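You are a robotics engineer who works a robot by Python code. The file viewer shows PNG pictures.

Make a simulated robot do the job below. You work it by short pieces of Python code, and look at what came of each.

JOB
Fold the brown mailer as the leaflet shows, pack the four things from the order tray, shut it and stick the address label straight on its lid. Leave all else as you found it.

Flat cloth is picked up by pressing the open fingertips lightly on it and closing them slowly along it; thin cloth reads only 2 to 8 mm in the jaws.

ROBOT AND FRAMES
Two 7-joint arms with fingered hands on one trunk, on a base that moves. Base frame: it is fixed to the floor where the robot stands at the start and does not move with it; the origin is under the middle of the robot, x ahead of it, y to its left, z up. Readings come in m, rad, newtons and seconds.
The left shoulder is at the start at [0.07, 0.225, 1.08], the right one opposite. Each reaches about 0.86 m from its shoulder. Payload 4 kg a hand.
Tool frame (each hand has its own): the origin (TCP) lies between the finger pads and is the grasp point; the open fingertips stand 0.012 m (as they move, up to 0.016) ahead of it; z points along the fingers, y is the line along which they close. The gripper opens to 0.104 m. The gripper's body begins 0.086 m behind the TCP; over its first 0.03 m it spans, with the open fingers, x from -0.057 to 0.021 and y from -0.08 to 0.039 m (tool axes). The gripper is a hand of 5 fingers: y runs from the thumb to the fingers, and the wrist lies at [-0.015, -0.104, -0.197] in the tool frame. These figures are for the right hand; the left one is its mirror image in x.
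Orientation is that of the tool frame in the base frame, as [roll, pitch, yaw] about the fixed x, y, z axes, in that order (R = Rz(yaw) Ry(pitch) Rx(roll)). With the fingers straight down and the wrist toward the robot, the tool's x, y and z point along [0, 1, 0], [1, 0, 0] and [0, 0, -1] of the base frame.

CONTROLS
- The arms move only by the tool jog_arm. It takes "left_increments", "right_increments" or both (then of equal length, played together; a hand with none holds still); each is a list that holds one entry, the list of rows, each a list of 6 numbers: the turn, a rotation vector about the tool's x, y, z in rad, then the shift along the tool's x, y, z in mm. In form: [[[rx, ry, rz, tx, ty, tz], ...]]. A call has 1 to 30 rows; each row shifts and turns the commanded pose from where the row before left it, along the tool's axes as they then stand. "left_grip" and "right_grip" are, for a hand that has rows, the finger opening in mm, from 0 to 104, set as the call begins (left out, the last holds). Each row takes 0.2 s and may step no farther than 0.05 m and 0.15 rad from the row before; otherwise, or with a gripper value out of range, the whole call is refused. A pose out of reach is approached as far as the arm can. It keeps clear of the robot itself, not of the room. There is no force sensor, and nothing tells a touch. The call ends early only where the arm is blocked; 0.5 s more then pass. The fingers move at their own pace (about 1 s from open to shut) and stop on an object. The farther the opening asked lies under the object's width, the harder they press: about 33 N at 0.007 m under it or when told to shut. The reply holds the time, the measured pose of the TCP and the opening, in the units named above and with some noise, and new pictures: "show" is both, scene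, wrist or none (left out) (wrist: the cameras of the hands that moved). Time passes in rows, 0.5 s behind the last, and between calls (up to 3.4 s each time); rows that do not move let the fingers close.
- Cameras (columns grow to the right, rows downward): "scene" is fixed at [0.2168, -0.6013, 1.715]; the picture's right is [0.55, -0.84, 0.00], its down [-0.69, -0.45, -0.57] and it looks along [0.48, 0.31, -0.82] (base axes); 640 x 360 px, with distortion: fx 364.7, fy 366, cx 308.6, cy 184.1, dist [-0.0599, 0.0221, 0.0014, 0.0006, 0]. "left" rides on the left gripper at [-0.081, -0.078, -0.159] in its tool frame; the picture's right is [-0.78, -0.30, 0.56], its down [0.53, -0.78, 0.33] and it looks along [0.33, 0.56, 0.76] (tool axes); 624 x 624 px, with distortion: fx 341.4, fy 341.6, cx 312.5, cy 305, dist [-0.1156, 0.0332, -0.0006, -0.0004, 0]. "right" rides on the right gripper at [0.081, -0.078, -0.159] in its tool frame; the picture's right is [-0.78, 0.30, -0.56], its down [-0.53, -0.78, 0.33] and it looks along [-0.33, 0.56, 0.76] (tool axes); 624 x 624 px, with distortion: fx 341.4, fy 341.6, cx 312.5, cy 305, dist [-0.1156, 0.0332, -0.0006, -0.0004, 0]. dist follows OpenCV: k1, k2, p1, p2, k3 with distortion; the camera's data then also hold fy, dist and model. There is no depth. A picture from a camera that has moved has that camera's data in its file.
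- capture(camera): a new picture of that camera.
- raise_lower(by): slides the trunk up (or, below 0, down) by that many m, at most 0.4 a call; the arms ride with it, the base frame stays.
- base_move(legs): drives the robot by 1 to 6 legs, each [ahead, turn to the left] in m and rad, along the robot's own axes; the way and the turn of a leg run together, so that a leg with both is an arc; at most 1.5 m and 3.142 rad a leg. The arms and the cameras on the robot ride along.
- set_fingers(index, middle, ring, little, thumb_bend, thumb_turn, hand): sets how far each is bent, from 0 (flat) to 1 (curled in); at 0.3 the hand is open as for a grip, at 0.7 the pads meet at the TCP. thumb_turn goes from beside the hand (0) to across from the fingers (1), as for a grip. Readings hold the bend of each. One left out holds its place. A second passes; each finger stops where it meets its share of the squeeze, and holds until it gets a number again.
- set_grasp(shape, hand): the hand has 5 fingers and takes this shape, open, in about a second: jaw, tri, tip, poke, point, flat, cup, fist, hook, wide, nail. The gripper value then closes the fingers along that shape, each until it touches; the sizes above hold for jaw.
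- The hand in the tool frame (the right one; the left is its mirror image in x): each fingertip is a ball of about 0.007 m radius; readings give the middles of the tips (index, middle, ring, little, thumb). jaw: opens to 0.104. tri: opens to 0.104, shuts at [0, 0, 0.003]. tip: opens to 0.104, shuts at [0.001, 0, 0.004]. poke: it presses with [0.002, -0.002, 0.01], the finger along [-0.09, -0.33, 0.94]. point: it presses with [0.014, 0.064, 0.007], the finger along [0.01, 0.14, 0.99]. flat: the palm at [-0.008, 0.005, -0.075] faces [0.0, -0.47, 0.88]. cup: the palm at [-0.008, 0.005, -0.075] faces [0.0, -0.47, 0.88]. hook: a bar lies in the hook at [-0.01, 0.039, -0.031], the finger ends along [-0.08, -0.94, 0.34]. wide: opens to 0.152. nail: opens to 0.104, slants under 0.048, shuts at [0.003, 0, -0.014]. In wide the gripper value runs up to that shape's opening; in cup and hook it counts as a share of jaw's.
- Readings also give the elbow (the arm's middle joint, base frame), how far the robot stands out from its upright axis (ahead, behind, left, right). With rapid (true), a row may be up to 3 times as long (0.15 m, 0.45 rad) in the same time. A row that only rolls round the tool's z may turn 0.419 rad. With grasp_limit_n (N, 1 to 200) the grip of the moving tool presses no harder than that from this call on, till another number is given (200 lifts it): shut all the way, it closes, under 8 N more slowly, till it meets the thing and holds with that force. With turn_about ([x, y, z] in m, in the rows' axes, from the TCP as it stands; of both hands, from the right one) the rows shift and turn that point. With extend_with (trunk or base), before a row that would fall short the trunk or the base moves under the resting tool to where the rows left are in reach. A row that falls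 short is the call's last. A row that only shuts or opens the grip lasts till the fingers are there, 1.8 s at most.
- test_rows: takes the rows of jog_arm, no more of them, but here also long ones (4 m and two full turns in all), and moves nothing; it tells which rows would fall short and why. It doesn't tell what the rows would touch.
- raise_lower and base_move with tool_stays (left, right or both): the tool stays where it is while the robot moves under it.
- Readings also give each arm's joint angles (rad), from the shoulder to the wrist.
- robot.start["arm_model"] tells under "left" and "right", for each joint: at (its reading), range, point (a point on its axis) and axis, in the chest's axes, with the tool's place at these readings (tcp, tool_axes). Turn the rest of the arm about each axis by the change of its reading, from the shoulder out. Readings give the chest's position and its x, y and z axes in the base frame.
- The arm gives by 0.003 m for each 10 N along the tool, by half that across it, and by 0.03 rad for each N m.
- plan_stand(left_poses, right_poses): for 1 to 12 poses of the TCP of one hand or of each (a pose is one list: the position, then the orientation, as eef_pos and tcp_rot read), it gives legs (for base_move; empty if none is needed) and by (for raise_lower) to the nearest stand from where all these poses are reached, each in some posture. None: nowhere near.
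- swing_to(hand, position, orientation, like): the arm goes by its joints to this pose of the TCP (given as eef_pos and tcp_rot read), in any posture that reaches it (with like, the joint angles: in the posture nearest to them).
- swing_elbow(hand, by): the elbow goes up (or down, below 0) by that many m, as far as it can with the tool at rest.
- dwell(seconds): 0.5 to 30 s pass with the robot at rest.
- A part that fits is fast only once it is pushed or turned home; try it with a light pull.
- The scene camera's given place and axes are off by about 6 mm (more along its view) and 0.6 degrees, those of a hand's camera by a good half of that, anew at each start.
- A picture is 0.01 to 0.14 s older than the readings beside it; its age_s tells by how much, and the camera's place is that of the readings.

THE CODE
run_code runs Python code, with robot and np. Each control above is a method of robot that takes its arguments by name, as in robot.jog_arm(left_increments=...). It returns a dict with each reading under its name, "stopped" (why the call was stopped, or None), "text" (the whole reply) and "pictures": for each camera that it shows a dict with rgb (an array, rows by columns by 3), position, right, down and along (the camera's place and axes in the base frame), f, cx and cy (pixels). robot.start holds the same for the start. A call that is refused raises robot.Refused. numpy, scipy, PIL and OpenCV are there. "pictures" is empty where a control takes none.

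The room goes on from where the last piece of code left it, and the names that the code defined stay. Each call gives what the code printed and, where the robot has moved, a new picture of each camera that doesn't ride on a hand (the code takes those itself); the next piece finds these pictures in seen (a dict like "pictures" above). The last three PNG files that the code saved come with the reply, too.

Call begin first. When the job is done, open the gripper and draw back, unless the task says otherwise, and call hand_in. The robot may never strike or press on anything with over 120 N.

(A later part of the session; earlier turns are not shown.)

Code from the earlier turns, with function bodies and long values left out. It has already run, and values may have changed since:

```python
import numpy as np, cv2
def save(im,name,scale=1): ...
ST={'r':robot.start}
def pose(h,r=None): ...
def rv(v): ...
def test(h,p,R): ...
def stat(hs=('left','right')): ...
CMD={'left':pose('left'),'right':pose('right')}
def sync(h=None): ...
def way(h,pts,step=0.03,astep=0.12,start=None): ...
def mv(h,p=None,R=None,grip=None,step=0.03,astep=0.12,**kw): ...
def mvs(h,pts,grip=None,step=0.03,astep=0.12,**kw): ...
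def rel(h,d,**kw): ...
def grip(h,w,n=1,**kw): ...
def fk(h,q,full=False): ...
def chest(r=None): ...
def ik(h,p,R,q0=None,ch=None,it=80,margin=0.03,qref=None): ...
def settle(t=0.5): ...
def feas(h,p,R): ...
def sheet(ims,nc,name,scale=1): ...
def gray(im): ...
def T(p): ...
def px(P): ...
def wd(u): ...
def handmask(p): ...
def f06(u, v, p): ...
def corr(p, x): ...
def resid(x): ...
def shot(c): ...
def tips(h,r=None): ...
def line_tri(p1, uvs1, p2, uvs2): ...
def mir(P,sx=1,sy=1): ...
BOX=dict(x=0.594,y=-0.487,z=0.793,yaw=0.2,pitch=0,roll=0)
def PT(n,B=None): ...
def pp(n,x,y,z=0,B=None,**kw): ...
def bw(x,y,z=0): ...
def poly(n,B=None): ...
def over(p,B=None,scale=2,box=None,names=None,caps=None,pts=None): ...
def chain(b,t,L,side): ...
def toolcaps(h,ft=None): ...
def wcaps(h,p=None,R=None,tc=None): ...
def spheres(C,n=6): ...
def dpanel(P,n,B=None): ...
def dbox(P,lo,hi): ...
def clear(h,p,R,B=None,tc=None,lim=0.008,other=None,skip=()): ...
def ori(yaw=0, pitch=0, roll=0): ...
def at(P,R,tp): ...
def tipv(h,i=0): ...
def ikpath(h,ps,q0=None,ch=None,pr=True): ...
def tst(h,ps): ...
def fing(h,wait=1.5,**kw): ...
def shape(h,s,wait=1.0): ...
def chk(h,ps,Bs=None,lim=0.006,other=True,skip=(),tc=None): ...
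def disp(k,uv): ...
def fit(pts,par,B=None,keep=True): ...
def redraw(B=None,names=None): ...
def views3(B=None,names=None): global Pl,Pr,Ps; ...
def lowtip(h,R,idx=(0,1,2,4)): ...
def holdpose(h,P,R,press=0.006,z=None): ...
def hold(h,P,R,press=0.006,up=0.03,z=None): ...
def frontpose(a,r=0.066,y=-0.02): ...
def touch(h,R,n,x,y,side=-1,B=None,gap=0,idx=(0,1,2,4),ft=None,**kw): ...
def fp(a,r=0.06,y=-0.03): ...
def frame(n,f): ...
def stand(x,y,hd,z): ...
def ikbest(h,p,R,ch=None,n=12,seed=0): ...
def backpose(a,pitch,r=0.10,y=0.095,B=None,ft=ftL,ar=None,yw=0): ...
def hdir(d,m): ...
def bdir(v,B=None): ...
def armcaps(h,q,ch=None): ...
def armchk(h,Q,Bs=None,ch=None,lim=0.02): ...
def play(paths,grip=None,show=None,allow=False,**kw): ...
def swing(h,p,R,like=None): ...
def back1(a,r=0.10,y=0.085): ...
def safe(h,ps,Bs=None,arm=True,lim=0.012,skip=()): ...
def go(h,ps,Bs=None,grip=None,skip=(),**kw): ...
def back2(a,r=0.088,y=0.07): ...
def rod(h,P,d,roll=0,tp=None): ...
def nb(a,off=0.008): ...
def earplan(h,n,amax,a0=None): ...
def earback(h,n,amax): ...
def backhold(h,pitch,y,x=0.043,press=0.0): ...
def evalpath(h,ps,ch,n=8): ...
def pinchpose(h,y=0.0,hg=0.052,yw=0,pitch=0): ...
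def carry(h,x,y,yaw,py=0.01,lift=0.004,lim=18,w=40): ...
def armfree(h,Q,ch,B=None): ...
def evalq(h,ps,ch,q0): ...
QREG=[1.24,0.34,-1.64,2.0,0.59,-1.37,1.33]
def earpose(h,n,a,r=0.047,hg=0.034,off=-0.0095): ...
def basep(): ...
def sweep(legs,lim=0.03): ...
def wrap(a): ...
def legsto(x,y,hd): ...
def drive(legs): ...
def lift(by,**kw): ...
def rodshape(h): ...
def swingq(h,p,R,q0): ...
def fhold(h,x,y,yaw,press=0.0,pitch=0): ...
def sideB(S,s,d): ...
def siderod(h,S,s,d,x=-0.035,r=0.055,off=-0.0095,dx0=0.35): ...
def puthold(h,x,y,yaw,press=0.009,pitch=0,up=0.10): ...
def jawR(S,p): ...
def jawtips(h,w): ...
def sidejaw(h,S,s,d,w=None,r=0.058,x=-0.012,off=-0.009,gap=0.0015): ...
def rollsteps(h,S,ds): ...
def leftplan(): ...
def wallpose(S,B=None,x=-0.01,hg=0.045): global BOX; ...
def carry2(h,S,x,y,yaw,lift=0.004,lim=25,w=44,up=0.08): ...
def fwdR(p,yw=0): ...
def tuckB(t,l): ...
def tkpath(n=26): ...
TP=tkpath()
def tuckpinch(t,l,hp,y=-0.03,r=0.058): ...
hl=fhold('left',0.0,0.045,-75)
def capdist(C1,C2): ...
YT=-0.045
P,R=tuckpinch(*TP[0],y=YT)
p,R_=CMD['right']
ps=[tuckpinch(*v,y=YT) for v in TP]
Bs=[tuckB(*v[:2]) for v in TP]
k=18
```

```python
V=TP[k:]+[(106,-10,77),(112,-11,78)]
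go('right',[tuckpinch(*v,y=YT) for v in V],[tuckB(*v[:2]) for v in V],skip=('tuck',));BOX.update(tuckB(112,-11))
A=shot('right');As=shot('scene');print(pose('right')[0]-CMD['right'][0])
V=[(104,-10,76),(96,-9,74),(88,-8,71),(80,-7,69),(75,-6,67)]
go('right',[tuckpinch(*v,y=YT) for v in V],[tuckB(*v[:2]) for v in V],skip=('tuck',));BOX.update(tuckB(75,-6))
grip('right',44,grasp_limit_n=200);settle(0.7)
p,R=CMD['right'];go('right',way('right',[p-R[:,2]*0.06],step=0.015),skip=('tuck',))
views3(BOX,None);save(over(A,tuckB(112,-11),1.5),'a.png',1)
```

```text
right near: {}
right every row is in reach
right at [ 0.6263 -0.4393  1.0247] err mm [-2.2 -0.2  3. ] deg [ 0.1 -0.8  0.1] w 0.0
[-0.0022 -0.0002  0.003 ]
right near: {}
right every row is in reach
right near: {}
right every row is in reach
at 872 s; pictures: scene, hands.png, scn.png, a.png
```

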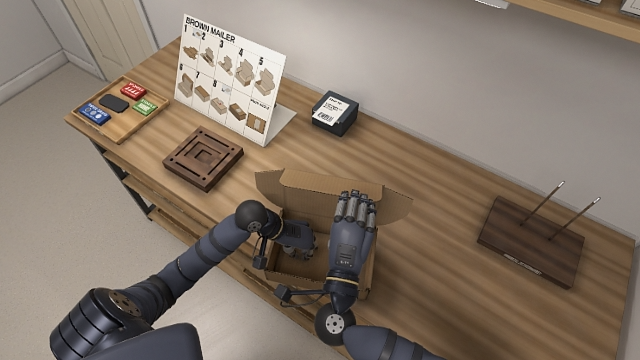

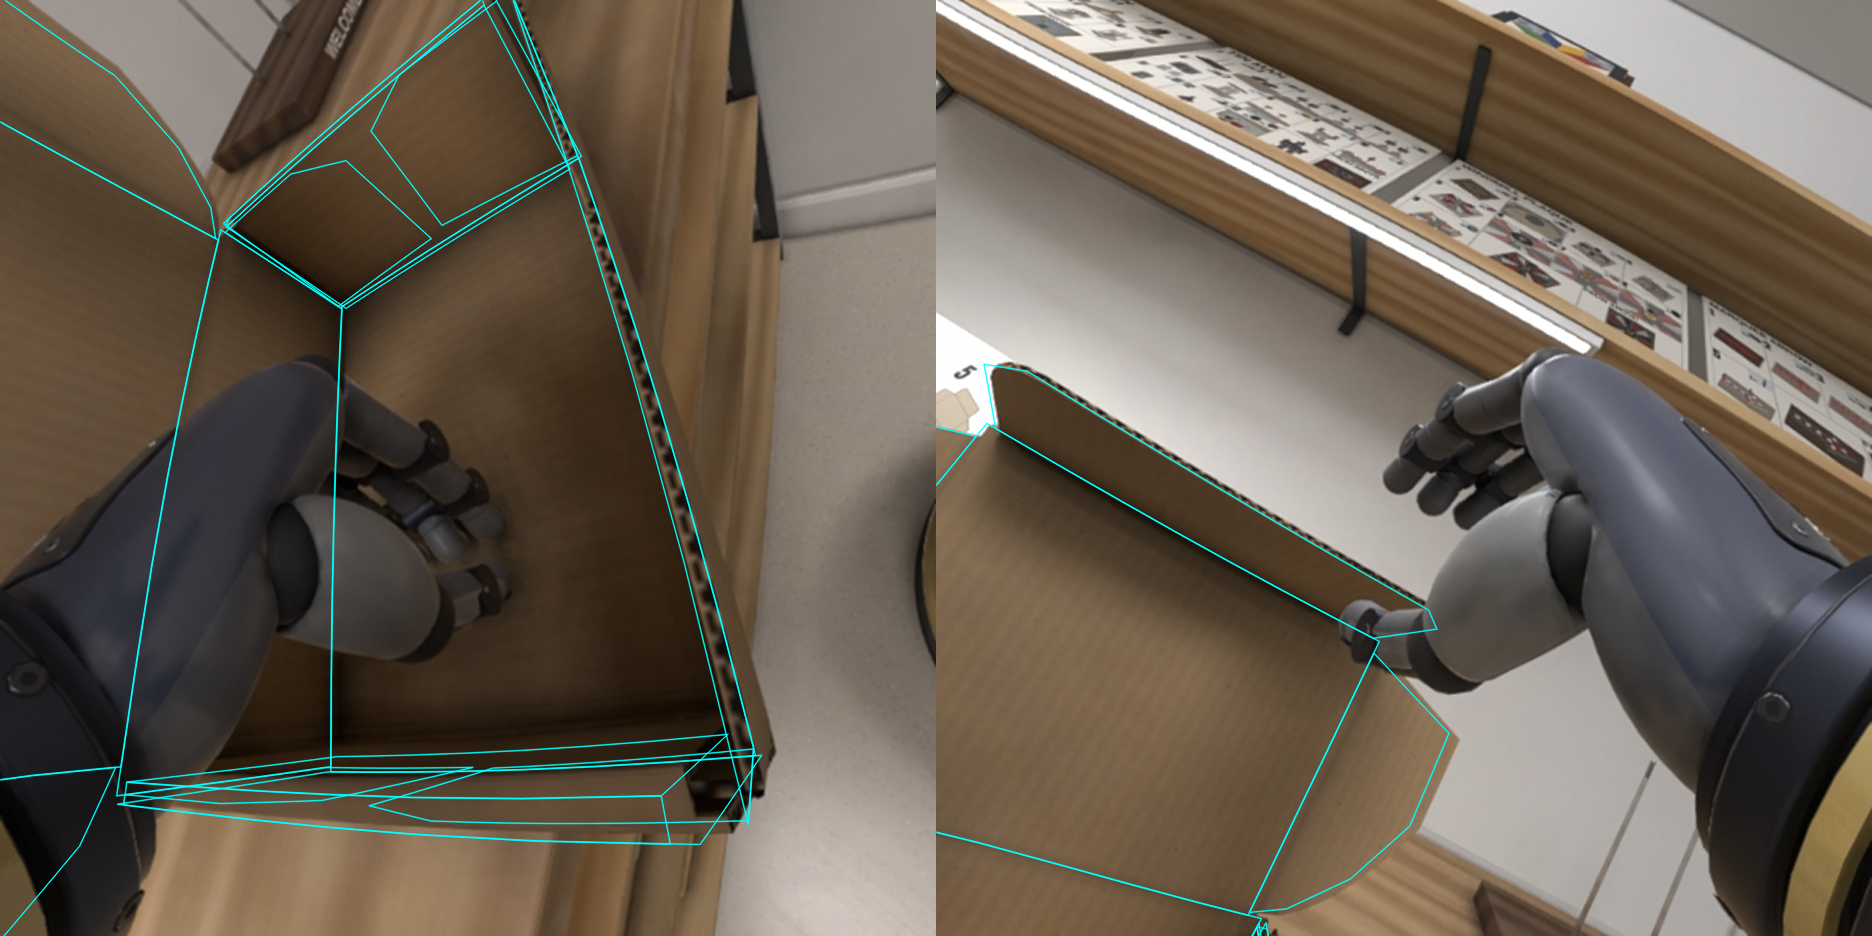

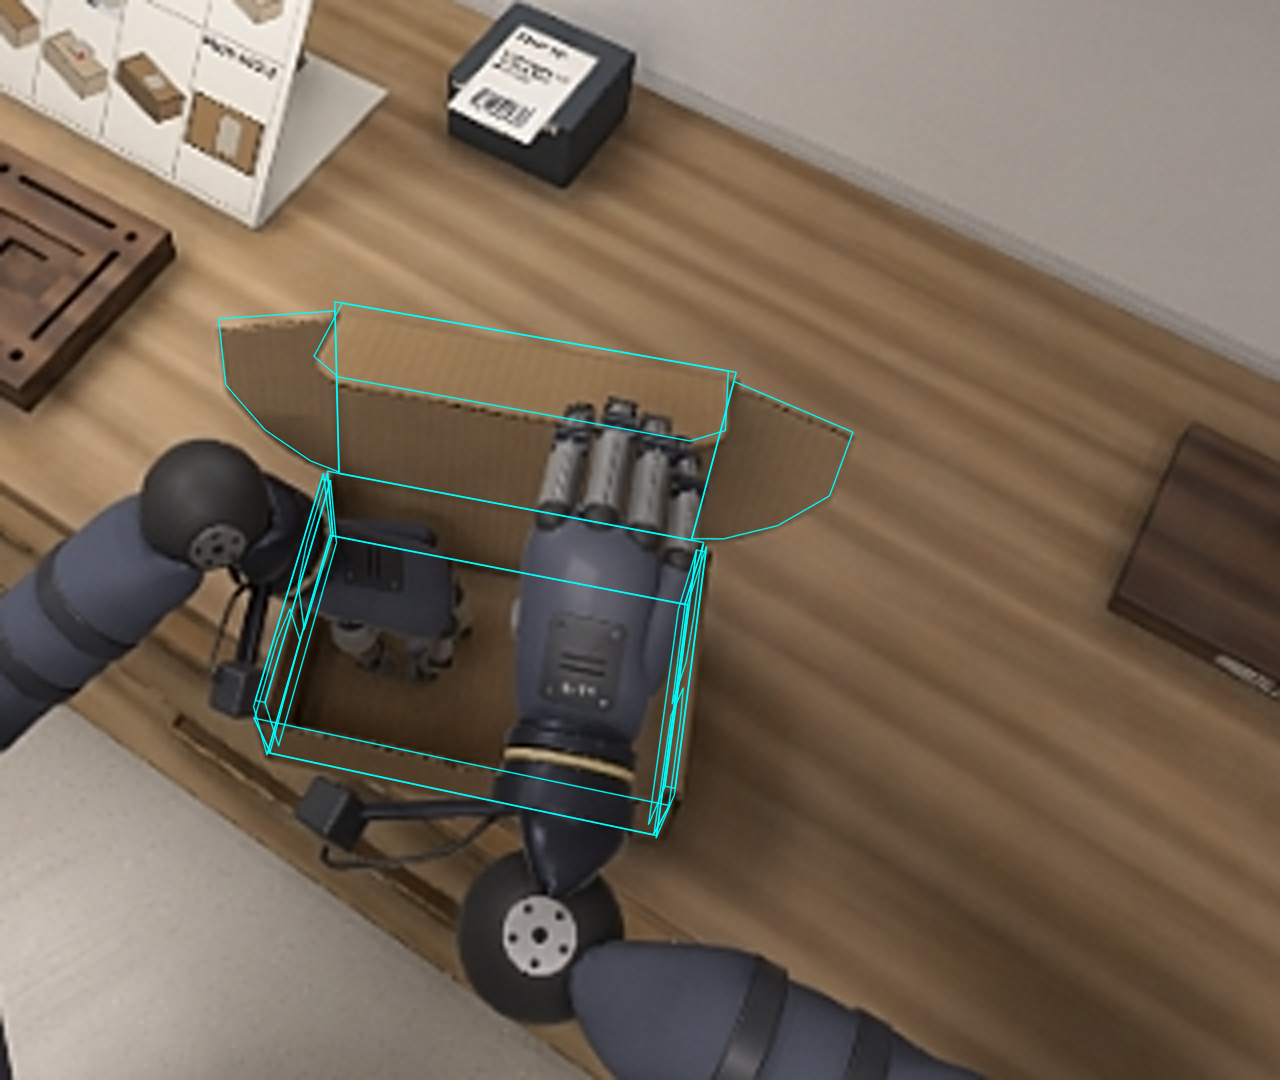

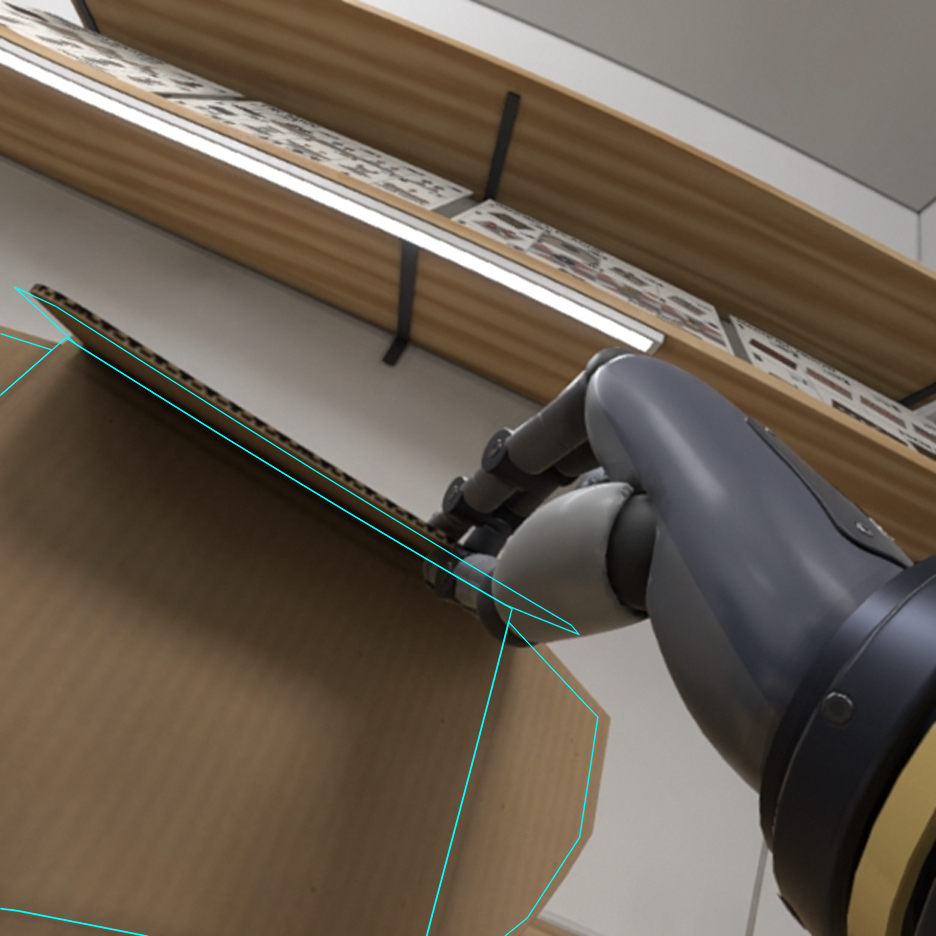

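```python
BOX.update(tuck=73,lid=-4.5,x=BOX['x']+0.0005,y=BOX['y']-0.001)
def tuckV(t,l,w=None,y=-0.02,r=0.056,off=-0.009,gap=0.002):
    B=tuckB(t,l);hp=np.interp(t,[70,105,150],[-14,-14,-4])+l-3+5;R=fwdR(hp)
    C=pp('tuck',0.3225+r,y,off,B);Rp,tt=PT('lid',B);n=-Rp[:,2]
    if w is None:
        u=-(C-pp('lid',0.3,0,0,B))@n;w=(u+0.009+gap)/(R[:,1]@n)-0.015
    return at(C,R,[0,-w/2-0.008,0.003]),w
print([round(tuckV(t,-3)[1],3) for t in range(70,161,10)])
WV=0.066
p0=tuckV(73,-4.5,WV,off=-0.035)[0]
p,R=CMD['right']
ps=way('right',[(p+[0,0,0.06],R),(p0[0]+bdir([-0.03,0,0.03]),p0[1]),p0])
go('right',ps,grip=66)
V=[(t,np.interp(t,[73,110],[-4.5,-2])) for t in (73,79,85,91,97,103,109)]
pre=way('right',[tuckV(73,-4.5,WV)[0]],step=0.008)
ps=[tuckV(t,l,WV)[0] for t,l in V]
go('right',pre+ps,[BOX]*len(pre)+[tuckB(*v) for v in V]);BOX.update(tuckB(*V[-1]))
views3(BOX,None);stat();print(ST['r']['right_fingertips'])
```

```text
[np.float64(0.046), np.float64(0.05), np.float64(0.053), np.float64(0.054), np.float64(0.052), np.float64(0.049), np.float64(0.045), np.float64(0.039), np.float64(0.032), np.float64(0.024)]
right near: {}
right every row is in reach
right at [ 0.6642 -0.4016  1.0759] err mm [ 0.7 -1.4 -2.9] deg [-0.2 -0.   0.3] w 0.0644
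right near: {'tuck': ('t2', 0, 3)}
right every row is in reach
left [ 0.5265 -0.3698  0.8052] [ 3.137 -0.003  0.619] w 0.0072 q [ 0.215  0.415 -0.185  2.056 -2.358  1.536  2.784] elb [0.2388, -0.15, 0.849]
right [ 0.6374 -0.4087  1.0216] [-2.913  0.     1.939] w 0.0677 q [ 1.738 -0.11  -1.51   1.021  1.435 -1.368  0.674] elb [0.4176, -0.698, 1.199]
t 879.1 base [0.0473, -0.4844, -0.113] chest [0.0463, -0.4851, 1.1417]
[[0.0055, 0.0404, 0.0033], [-0.0108, 0.0401, 0.0041], [-0.0282, 0.0411, 0.0], [-0.0424, 0.0434, -0.0118], [-0.0005, -0.0416, 0.0031]]
at 879 s; pictures: scene, hands.png, scn.png
```

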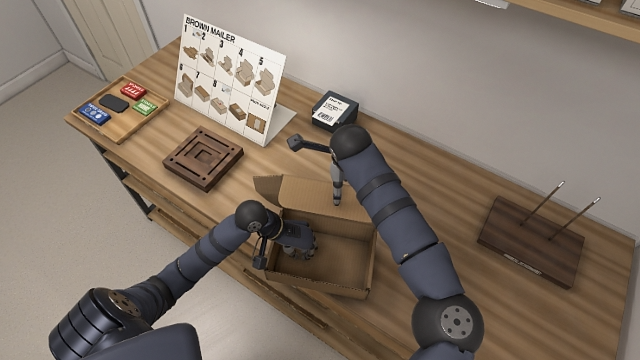

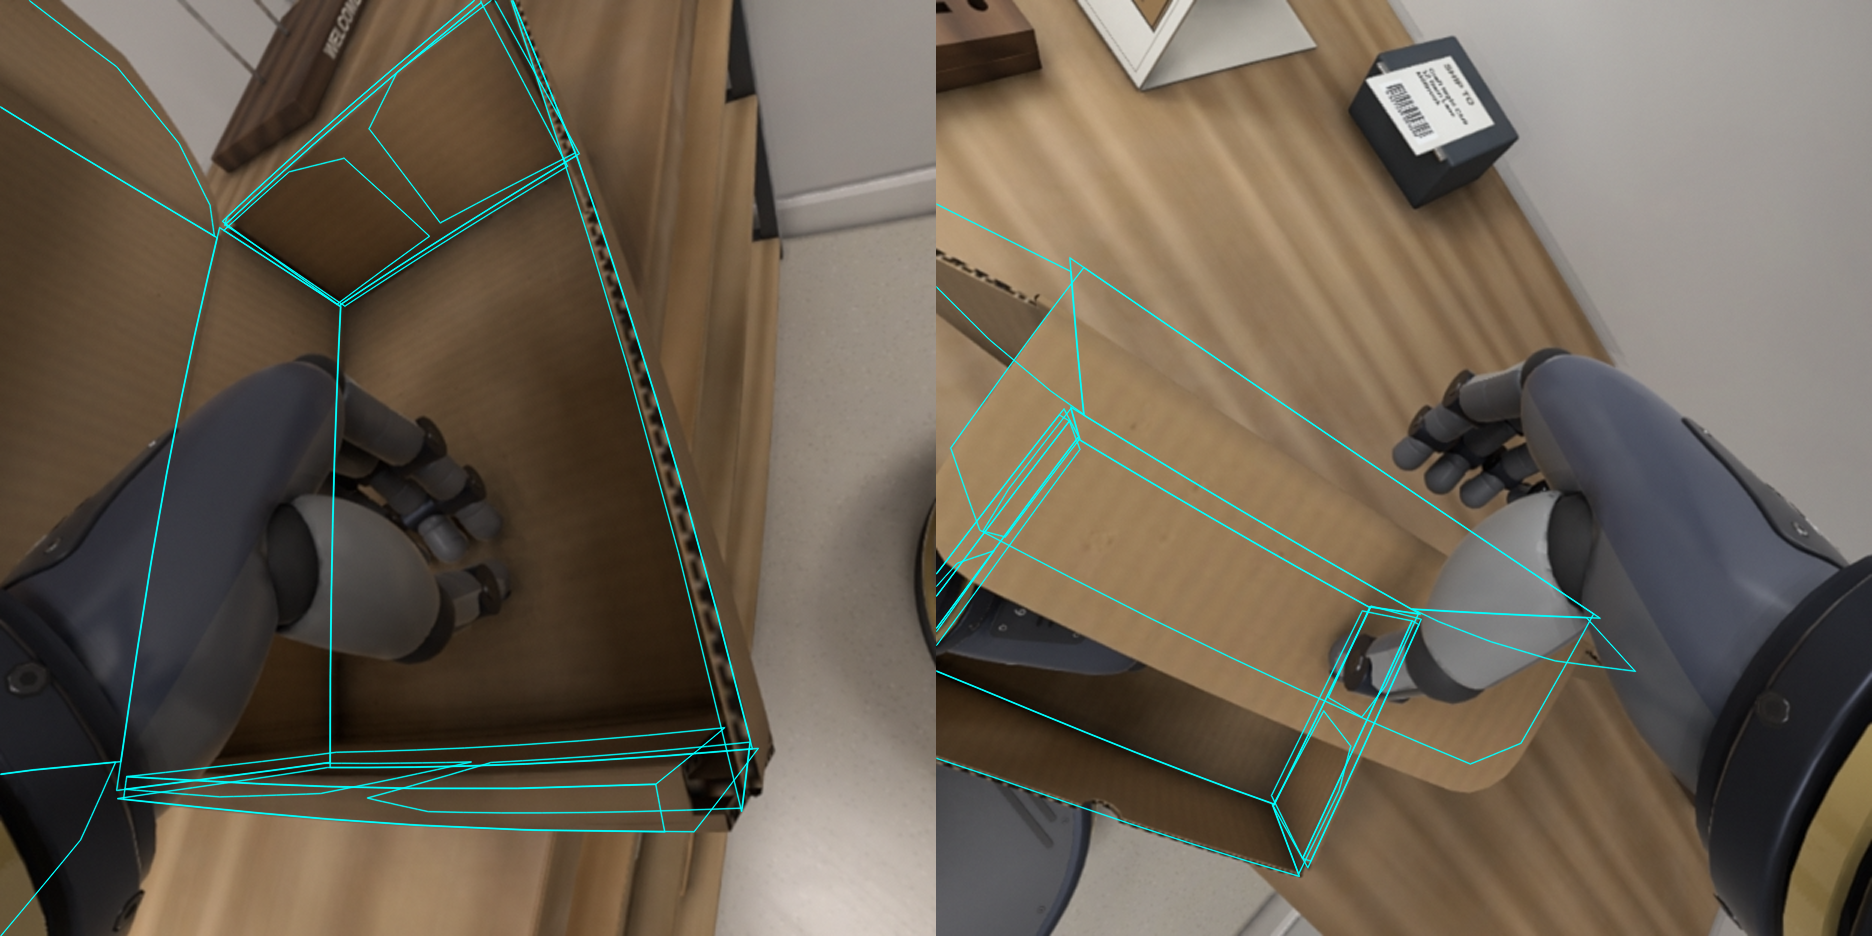

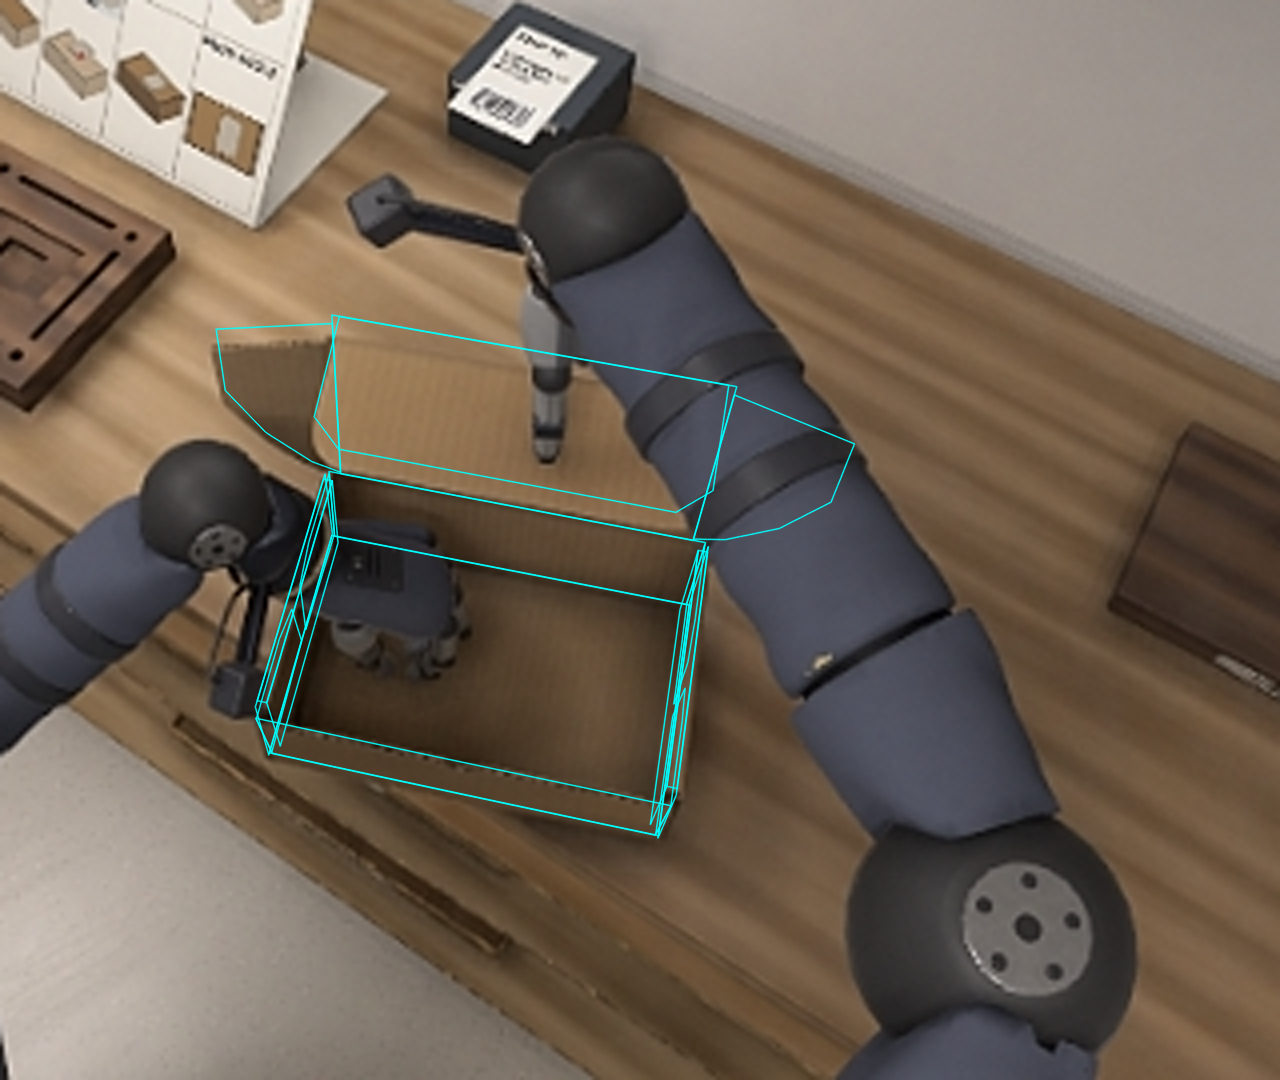

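```python
fit([('h',(1045,303),'wL',(0.315,0.1175)),('s',(213,347),'wL',(0.291,0.191)),('h',(1468,793),'tuck',(0.401,-0.095)),('s',(338,468),'tuck',(0.401,0.095))],['lid','tuck'],BOX,True)
Rp,tt=PT('tuck',BOX);c=Rp.T@(tips('right')[4]-tt);print(c)
rr=float(np.clip(c[0]-0.3225,0.04,0.06));l0=BOX['lid']
for t in (112,124,135,145,153):
    (p,R),w=tuckV(t,l0,r=rr)
    play({'right':way('right',[(p,R)],step=0.005,astep=0.04)});grip('right',round(w*1000,1));print(t,round(w*1000,1),ST['r']['right_gripper_width'])
BOX.update(tuck=153)
views3(BOX,None);print(ST['r']['right_fingertips'])
```

```text
{'lid': 2.3, 'tuck': 104.5} res [3.7 1.6 5.8 1.4]
[ 0.3688 -0.0193 -0.0053]
right at [ 0.6243 -0.413   1.0259] err mm [-2.5  1.2  1.6] deg [-0.1 -0.3  0.4] w 0.0278
112 42.8 0.0278
124 39.6 0.041
135 35.1 0.0365
right at [ 0.6312 -0.4118  1.0076] err mm [-0.8  0.4  3.4] deg [0.  0.1 0.3] w 0.0352
145 29.9 0.0352
right at [ 0.6339 -0.411   1.0042] err mm [-0.2  0.4  4. ] deg [-0.   0.   0.1] w 0.0354
right at [ 0.6341 -0.4111  1.0042] err mm [-0.   0.3  4. ] deg [-0.   0.   0.1] w 0.0354
153 25.0 0.0354
[[0.0059, 0.0232, 0.0041], [-0.0104, 0.0258, 0.0021], [-0.0277, 0.0222, 0.0005], [-0.0418, 0.0235, -0.0117], [0.0008, -0.0205, 0.0018]]
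at 888 s; pictures: scene, hands.png, scn.png
```

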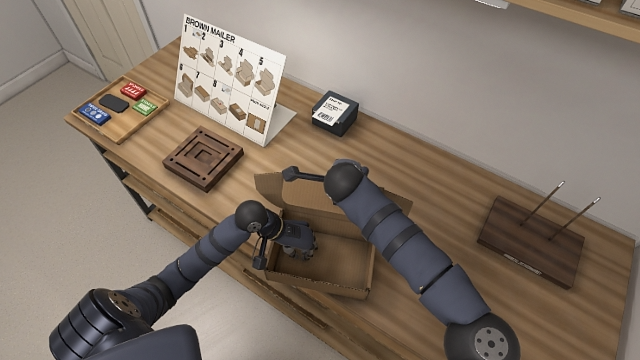

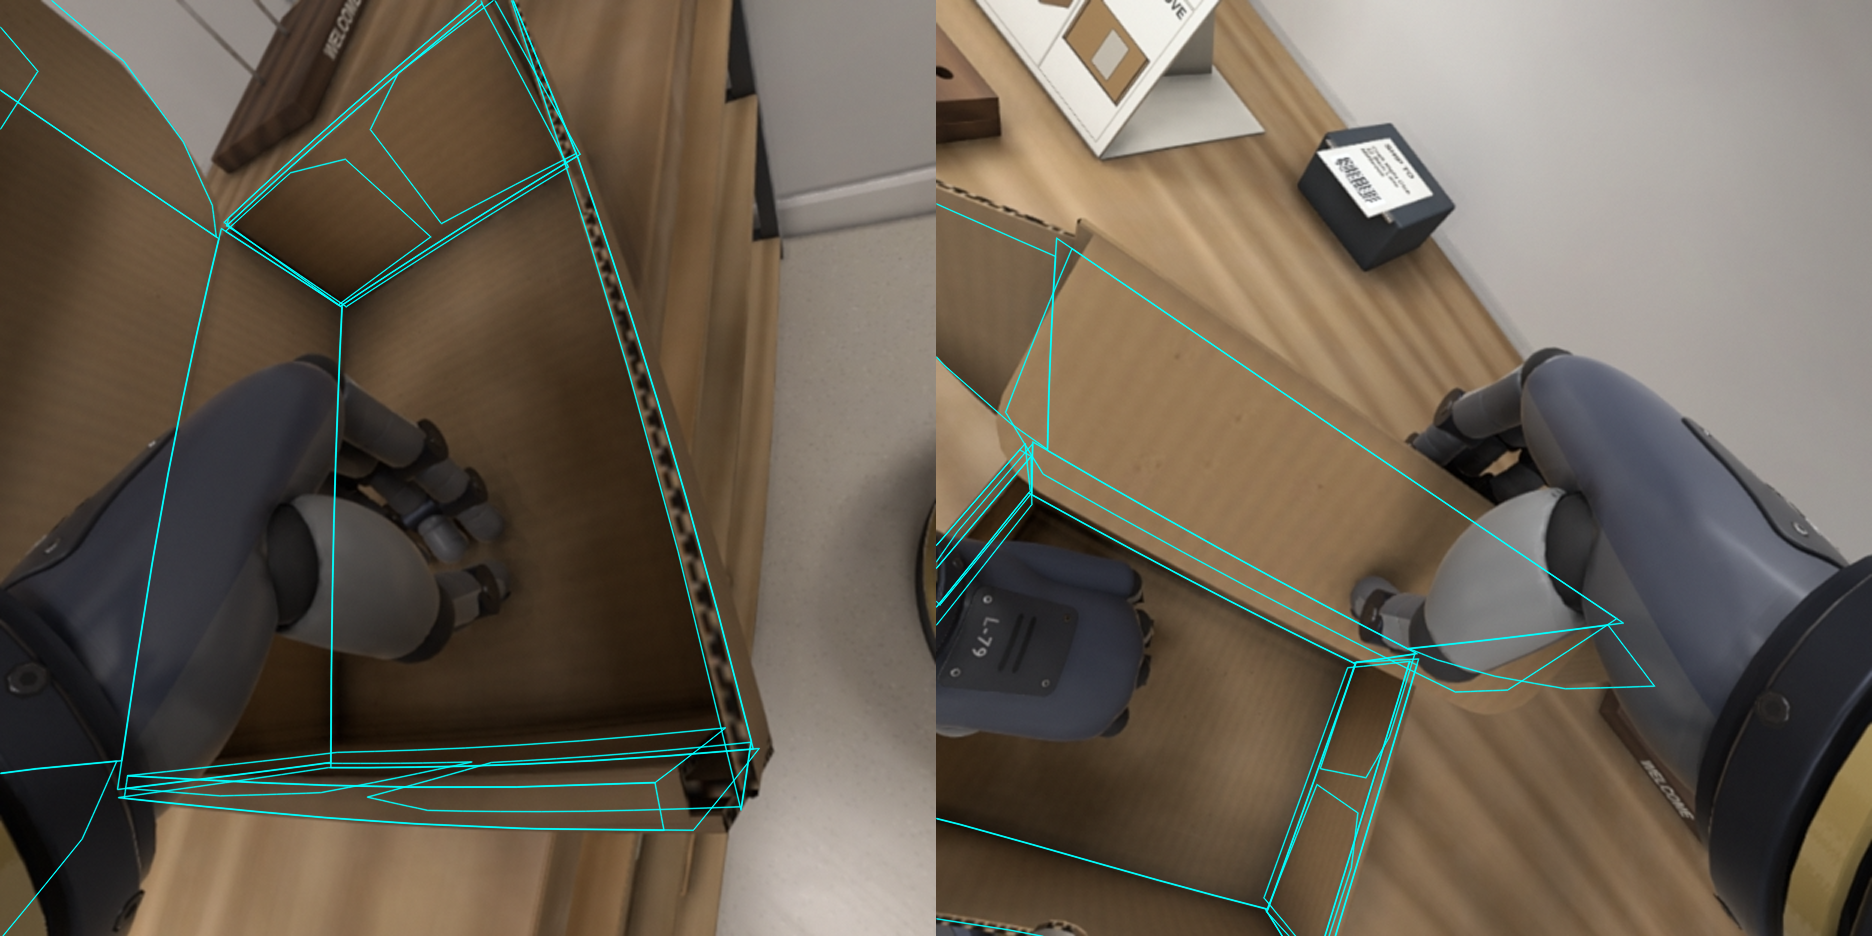

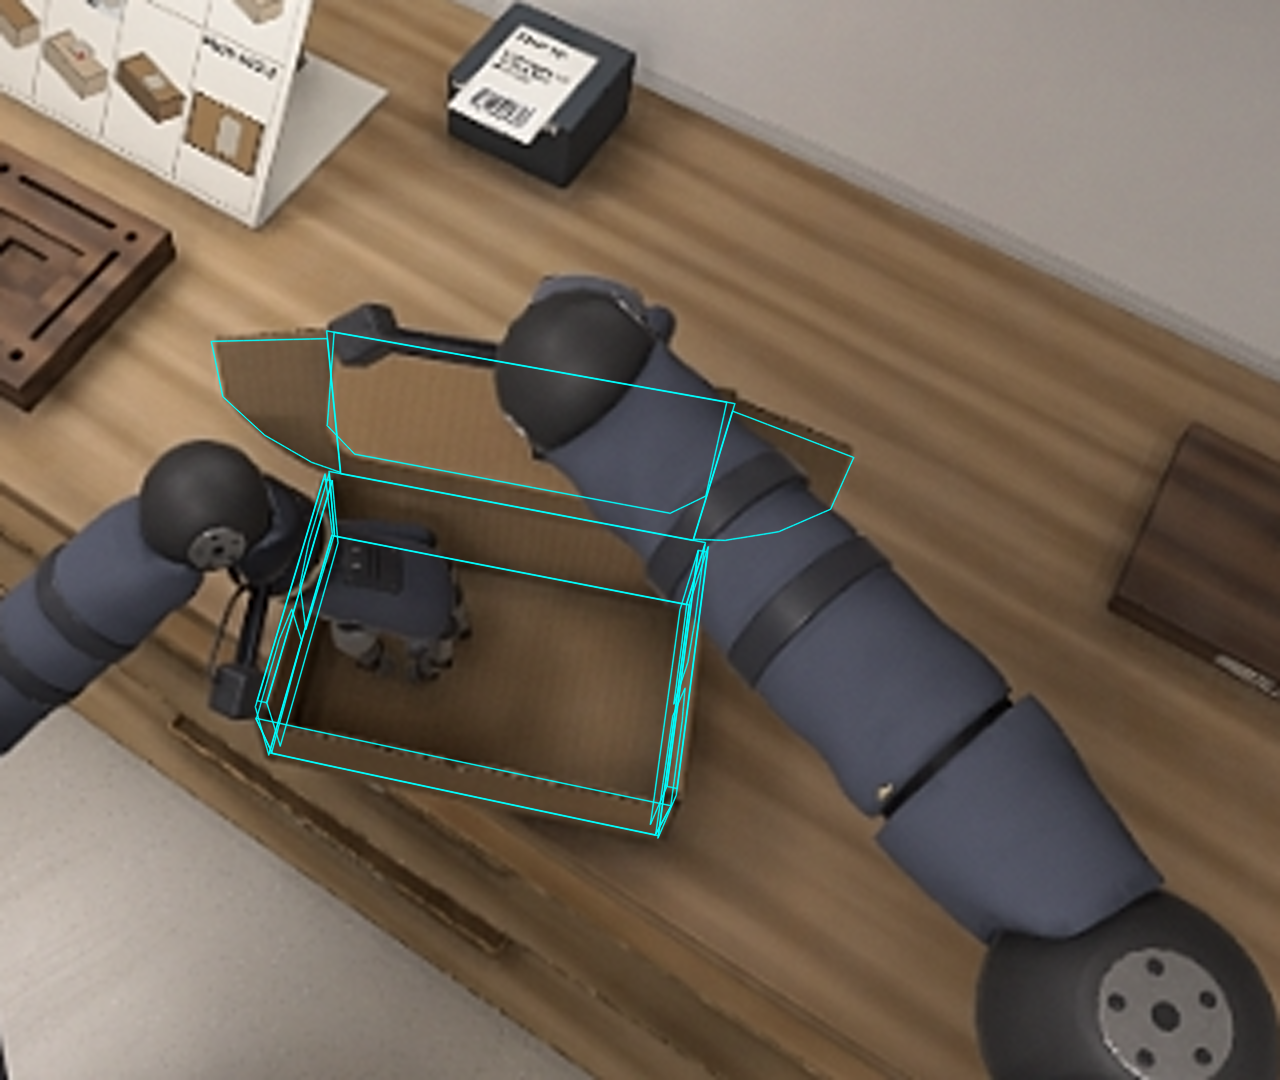

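```python
fit([('h',(1082,222),'lid',(0.3225,0.1175)),('s',(214,340),'wL',(0.291,0.191)),('h',(1478,712),'tuck',(0.401,-0.095)),('s',(345,466),'tuck',(0.401,0.095)),('h',(1030,483),'tuck',(0.401,0.095))],['lid','tuck','x','y'],BOX,False)
B=fit([('h',(1082,222),'lid',(0.3225,0.1175)),('s',(214,340),'wL',(0.291,0.191)),('h',(1478,712),'tuck',(0.401,-0.095)),('s',(345,466),'tuck',(0.401,0.095)),('h',(1030,483),'tuck',(0.401,0.095))],['lid','tuck'],BOX,False)
Rp,tt=PT('tuck',B);print(Rp.T@(tips('right')[4]-tt));Rp,tt=PT('lid',B);print((tips('right')[:4]-tt)@Rp)
settle(1.0);print(ST['r']['right_gripper_width'],ST['r']['right_bend'])
```

```text
{'lid': -0.6, 'tuck': 139.9, 'x': 0.5552, 'y': -0.4212} res [0.8 2.3 5.3 3.3 1. ]
{'lid': -1.4, 'tuck': 139.6} res [2.  2.4 5.7 3.2 3.8]
[ 0.3725 -0.019  -0.0062]
[[ 0.2897 -0.0138 -0.0066]
 [ 0.2919 -0.0301 -0.0091]
 [ 0.2932 -0.0474 -0.0054]
 [ 0.3055 -0.0615 -0.0057]]
0.0354 [0.57, 0.56, 0.58, 0.59, 0.57, 1.0]
at 889 s; pictures: scene
```

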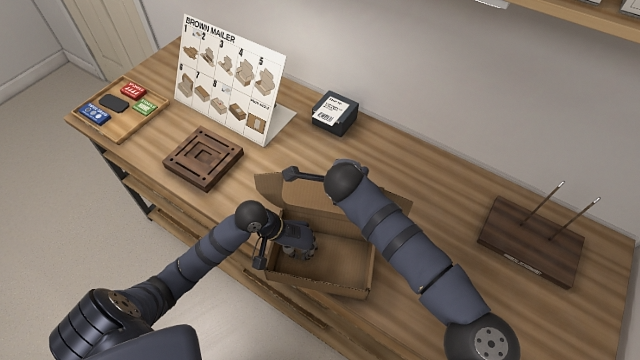

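```python
p,R=CMD['right'];p=p+[0,0,0.003];F=p+R@np.array([0,0.024,0.004])
ps=[]
for a in (2.5,5,7.5):
    Ra=rv(bdir([0,-1,0])*np.radians(a));ps.append((F+Ra@(p-F),Ra@R))
print(ps[-1][1][:,1],R[:,1])
play({'right':ps},grip={'right':22});settle(1.0);print(ST['r']['right_gripper_width'],pose('right')[0]-CMD['right'][0])
BOX.update(lid=-1,tuck=152)
views3(BOX,None)
```

```text
[0.9256 0.3534 0.1357] [0.9342 0.3567 0.0052]
right at [ 0.632  -0.4128  1.0068] err mm [-1.9 -1.3  6.8] deg [-0.1  0.4  0.4] w 0.0362
0.0362 [-0.0019 -0.0013  0.0067]
at 891 s; pictures: scene, hands.png, scn.png
```

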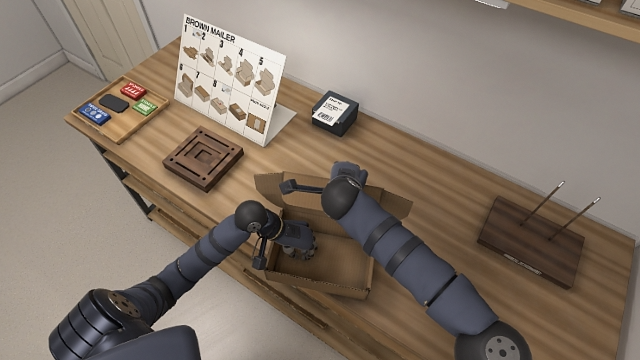

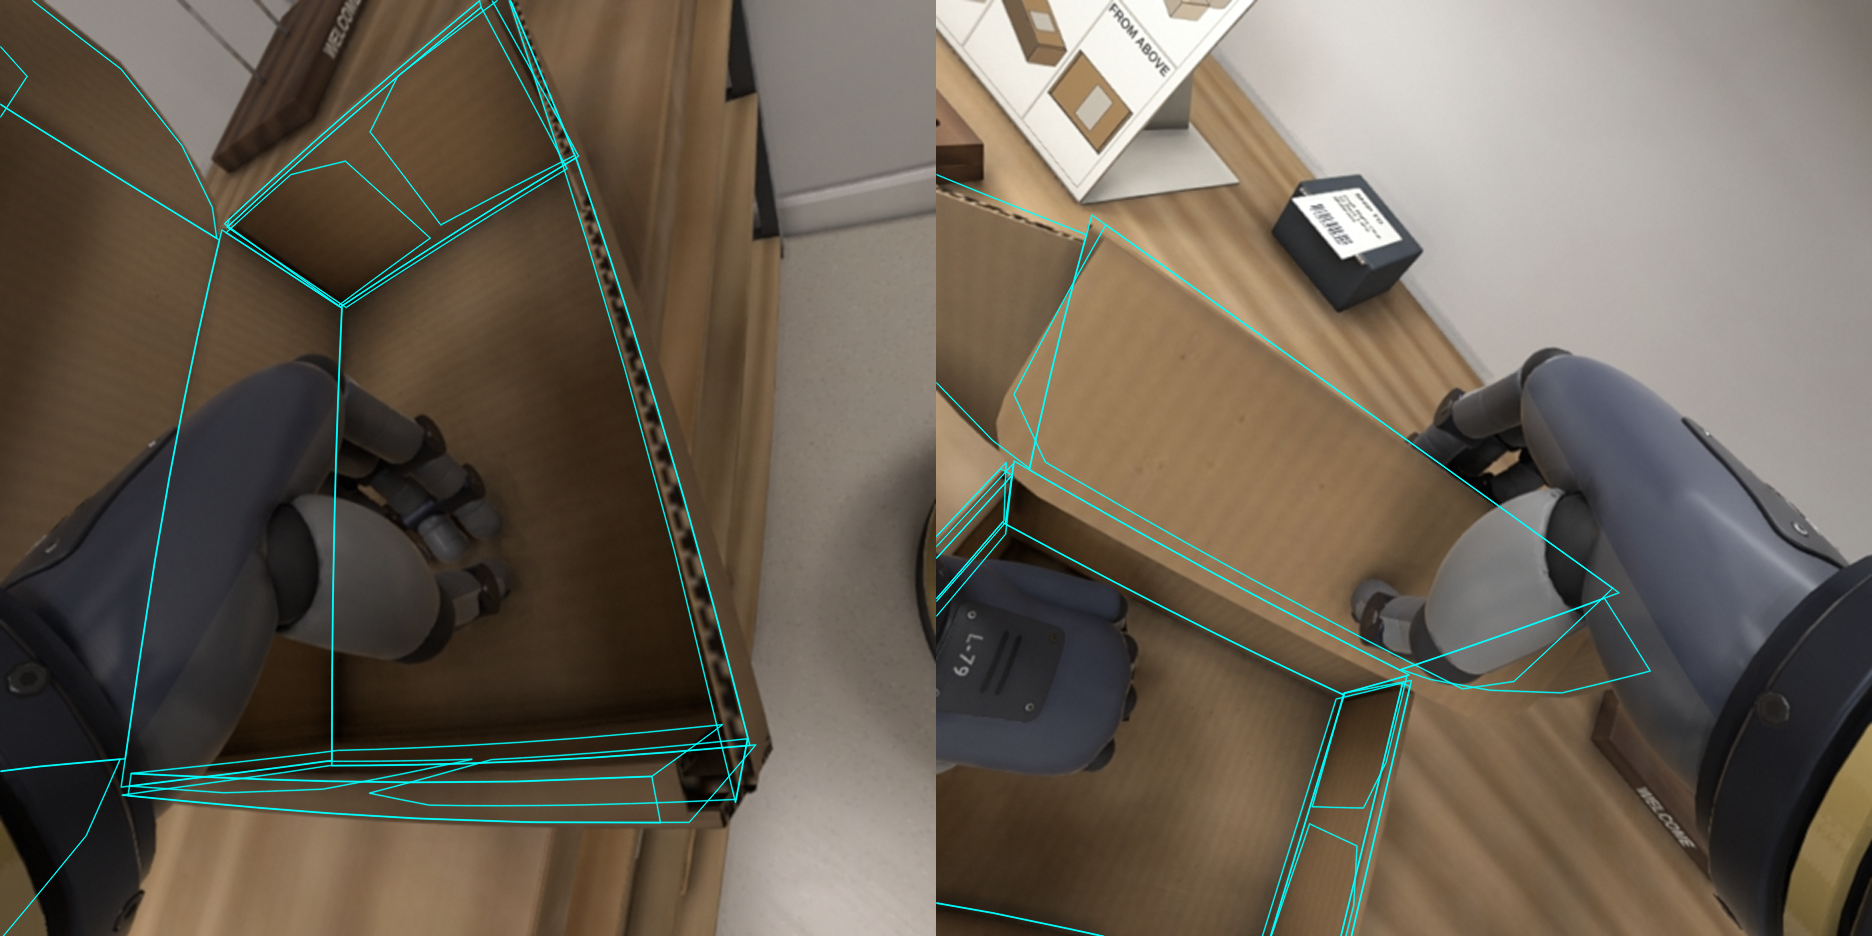

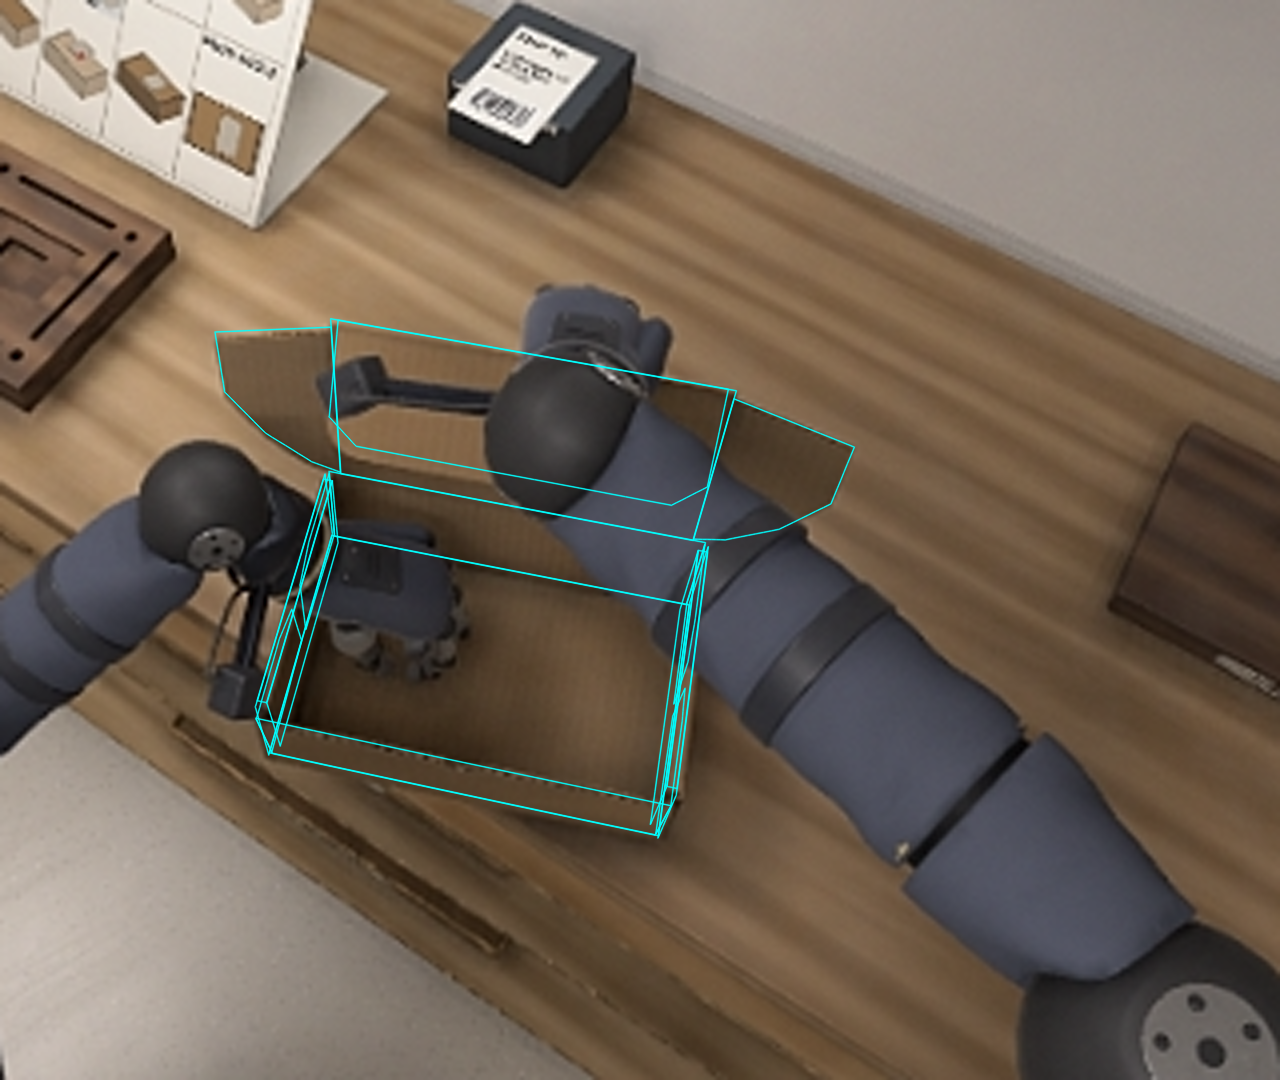

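```python
BOX.update(tuck=140)
p,R=CMD['right']
play({'right':way('right',[p+[0,0,0.007]],step=0.003)})
for t in (128,115,102):
    (p,R),w=tuckV(t,-1,r=0.05)
    play({'right':way('right',[(p+[0,0,0.002],R)],step=0.005,astep=0.05)},grip={'right':round(w*1000+4,1)})
BOX.update(tuck=95)
grip('right',66)
p,R=CMD['right'];go('right',way('right',[p+[0,0,0.02],p+bdir([-0.01,0,0.07])],step=0.012),skip=('tuck',))
ps=way('right',[(bw(-0.09,-0.06,0.27),fwdR(35))]);go('right',ps)
views3(BOX,None)
```

```text
right at [ 0.6334 -0.4138  1.0302] err mm [ 0.2 -2.  -3. ] deg [ 0.2 -0.1  0.1] w 0.0512
right at [ 0.6335 -0.4137  1.0297] err mm [ 0.3 -1.9 -3.5] deg [ 0.1 -0.2  0.2] w 0.0658
right near: {'lid': ('f02', 11, 0)}
right every row is in reach
right near: {}
right every row is in reach
right at [ 0.4921 -0.5108  1.0601] err mm [ 1.4 -1.8 -2.9] deg [ 0.1 -0.3  0.1] w 0.0664
at 902 s; pictures: scene, hands.png, scn.png
```

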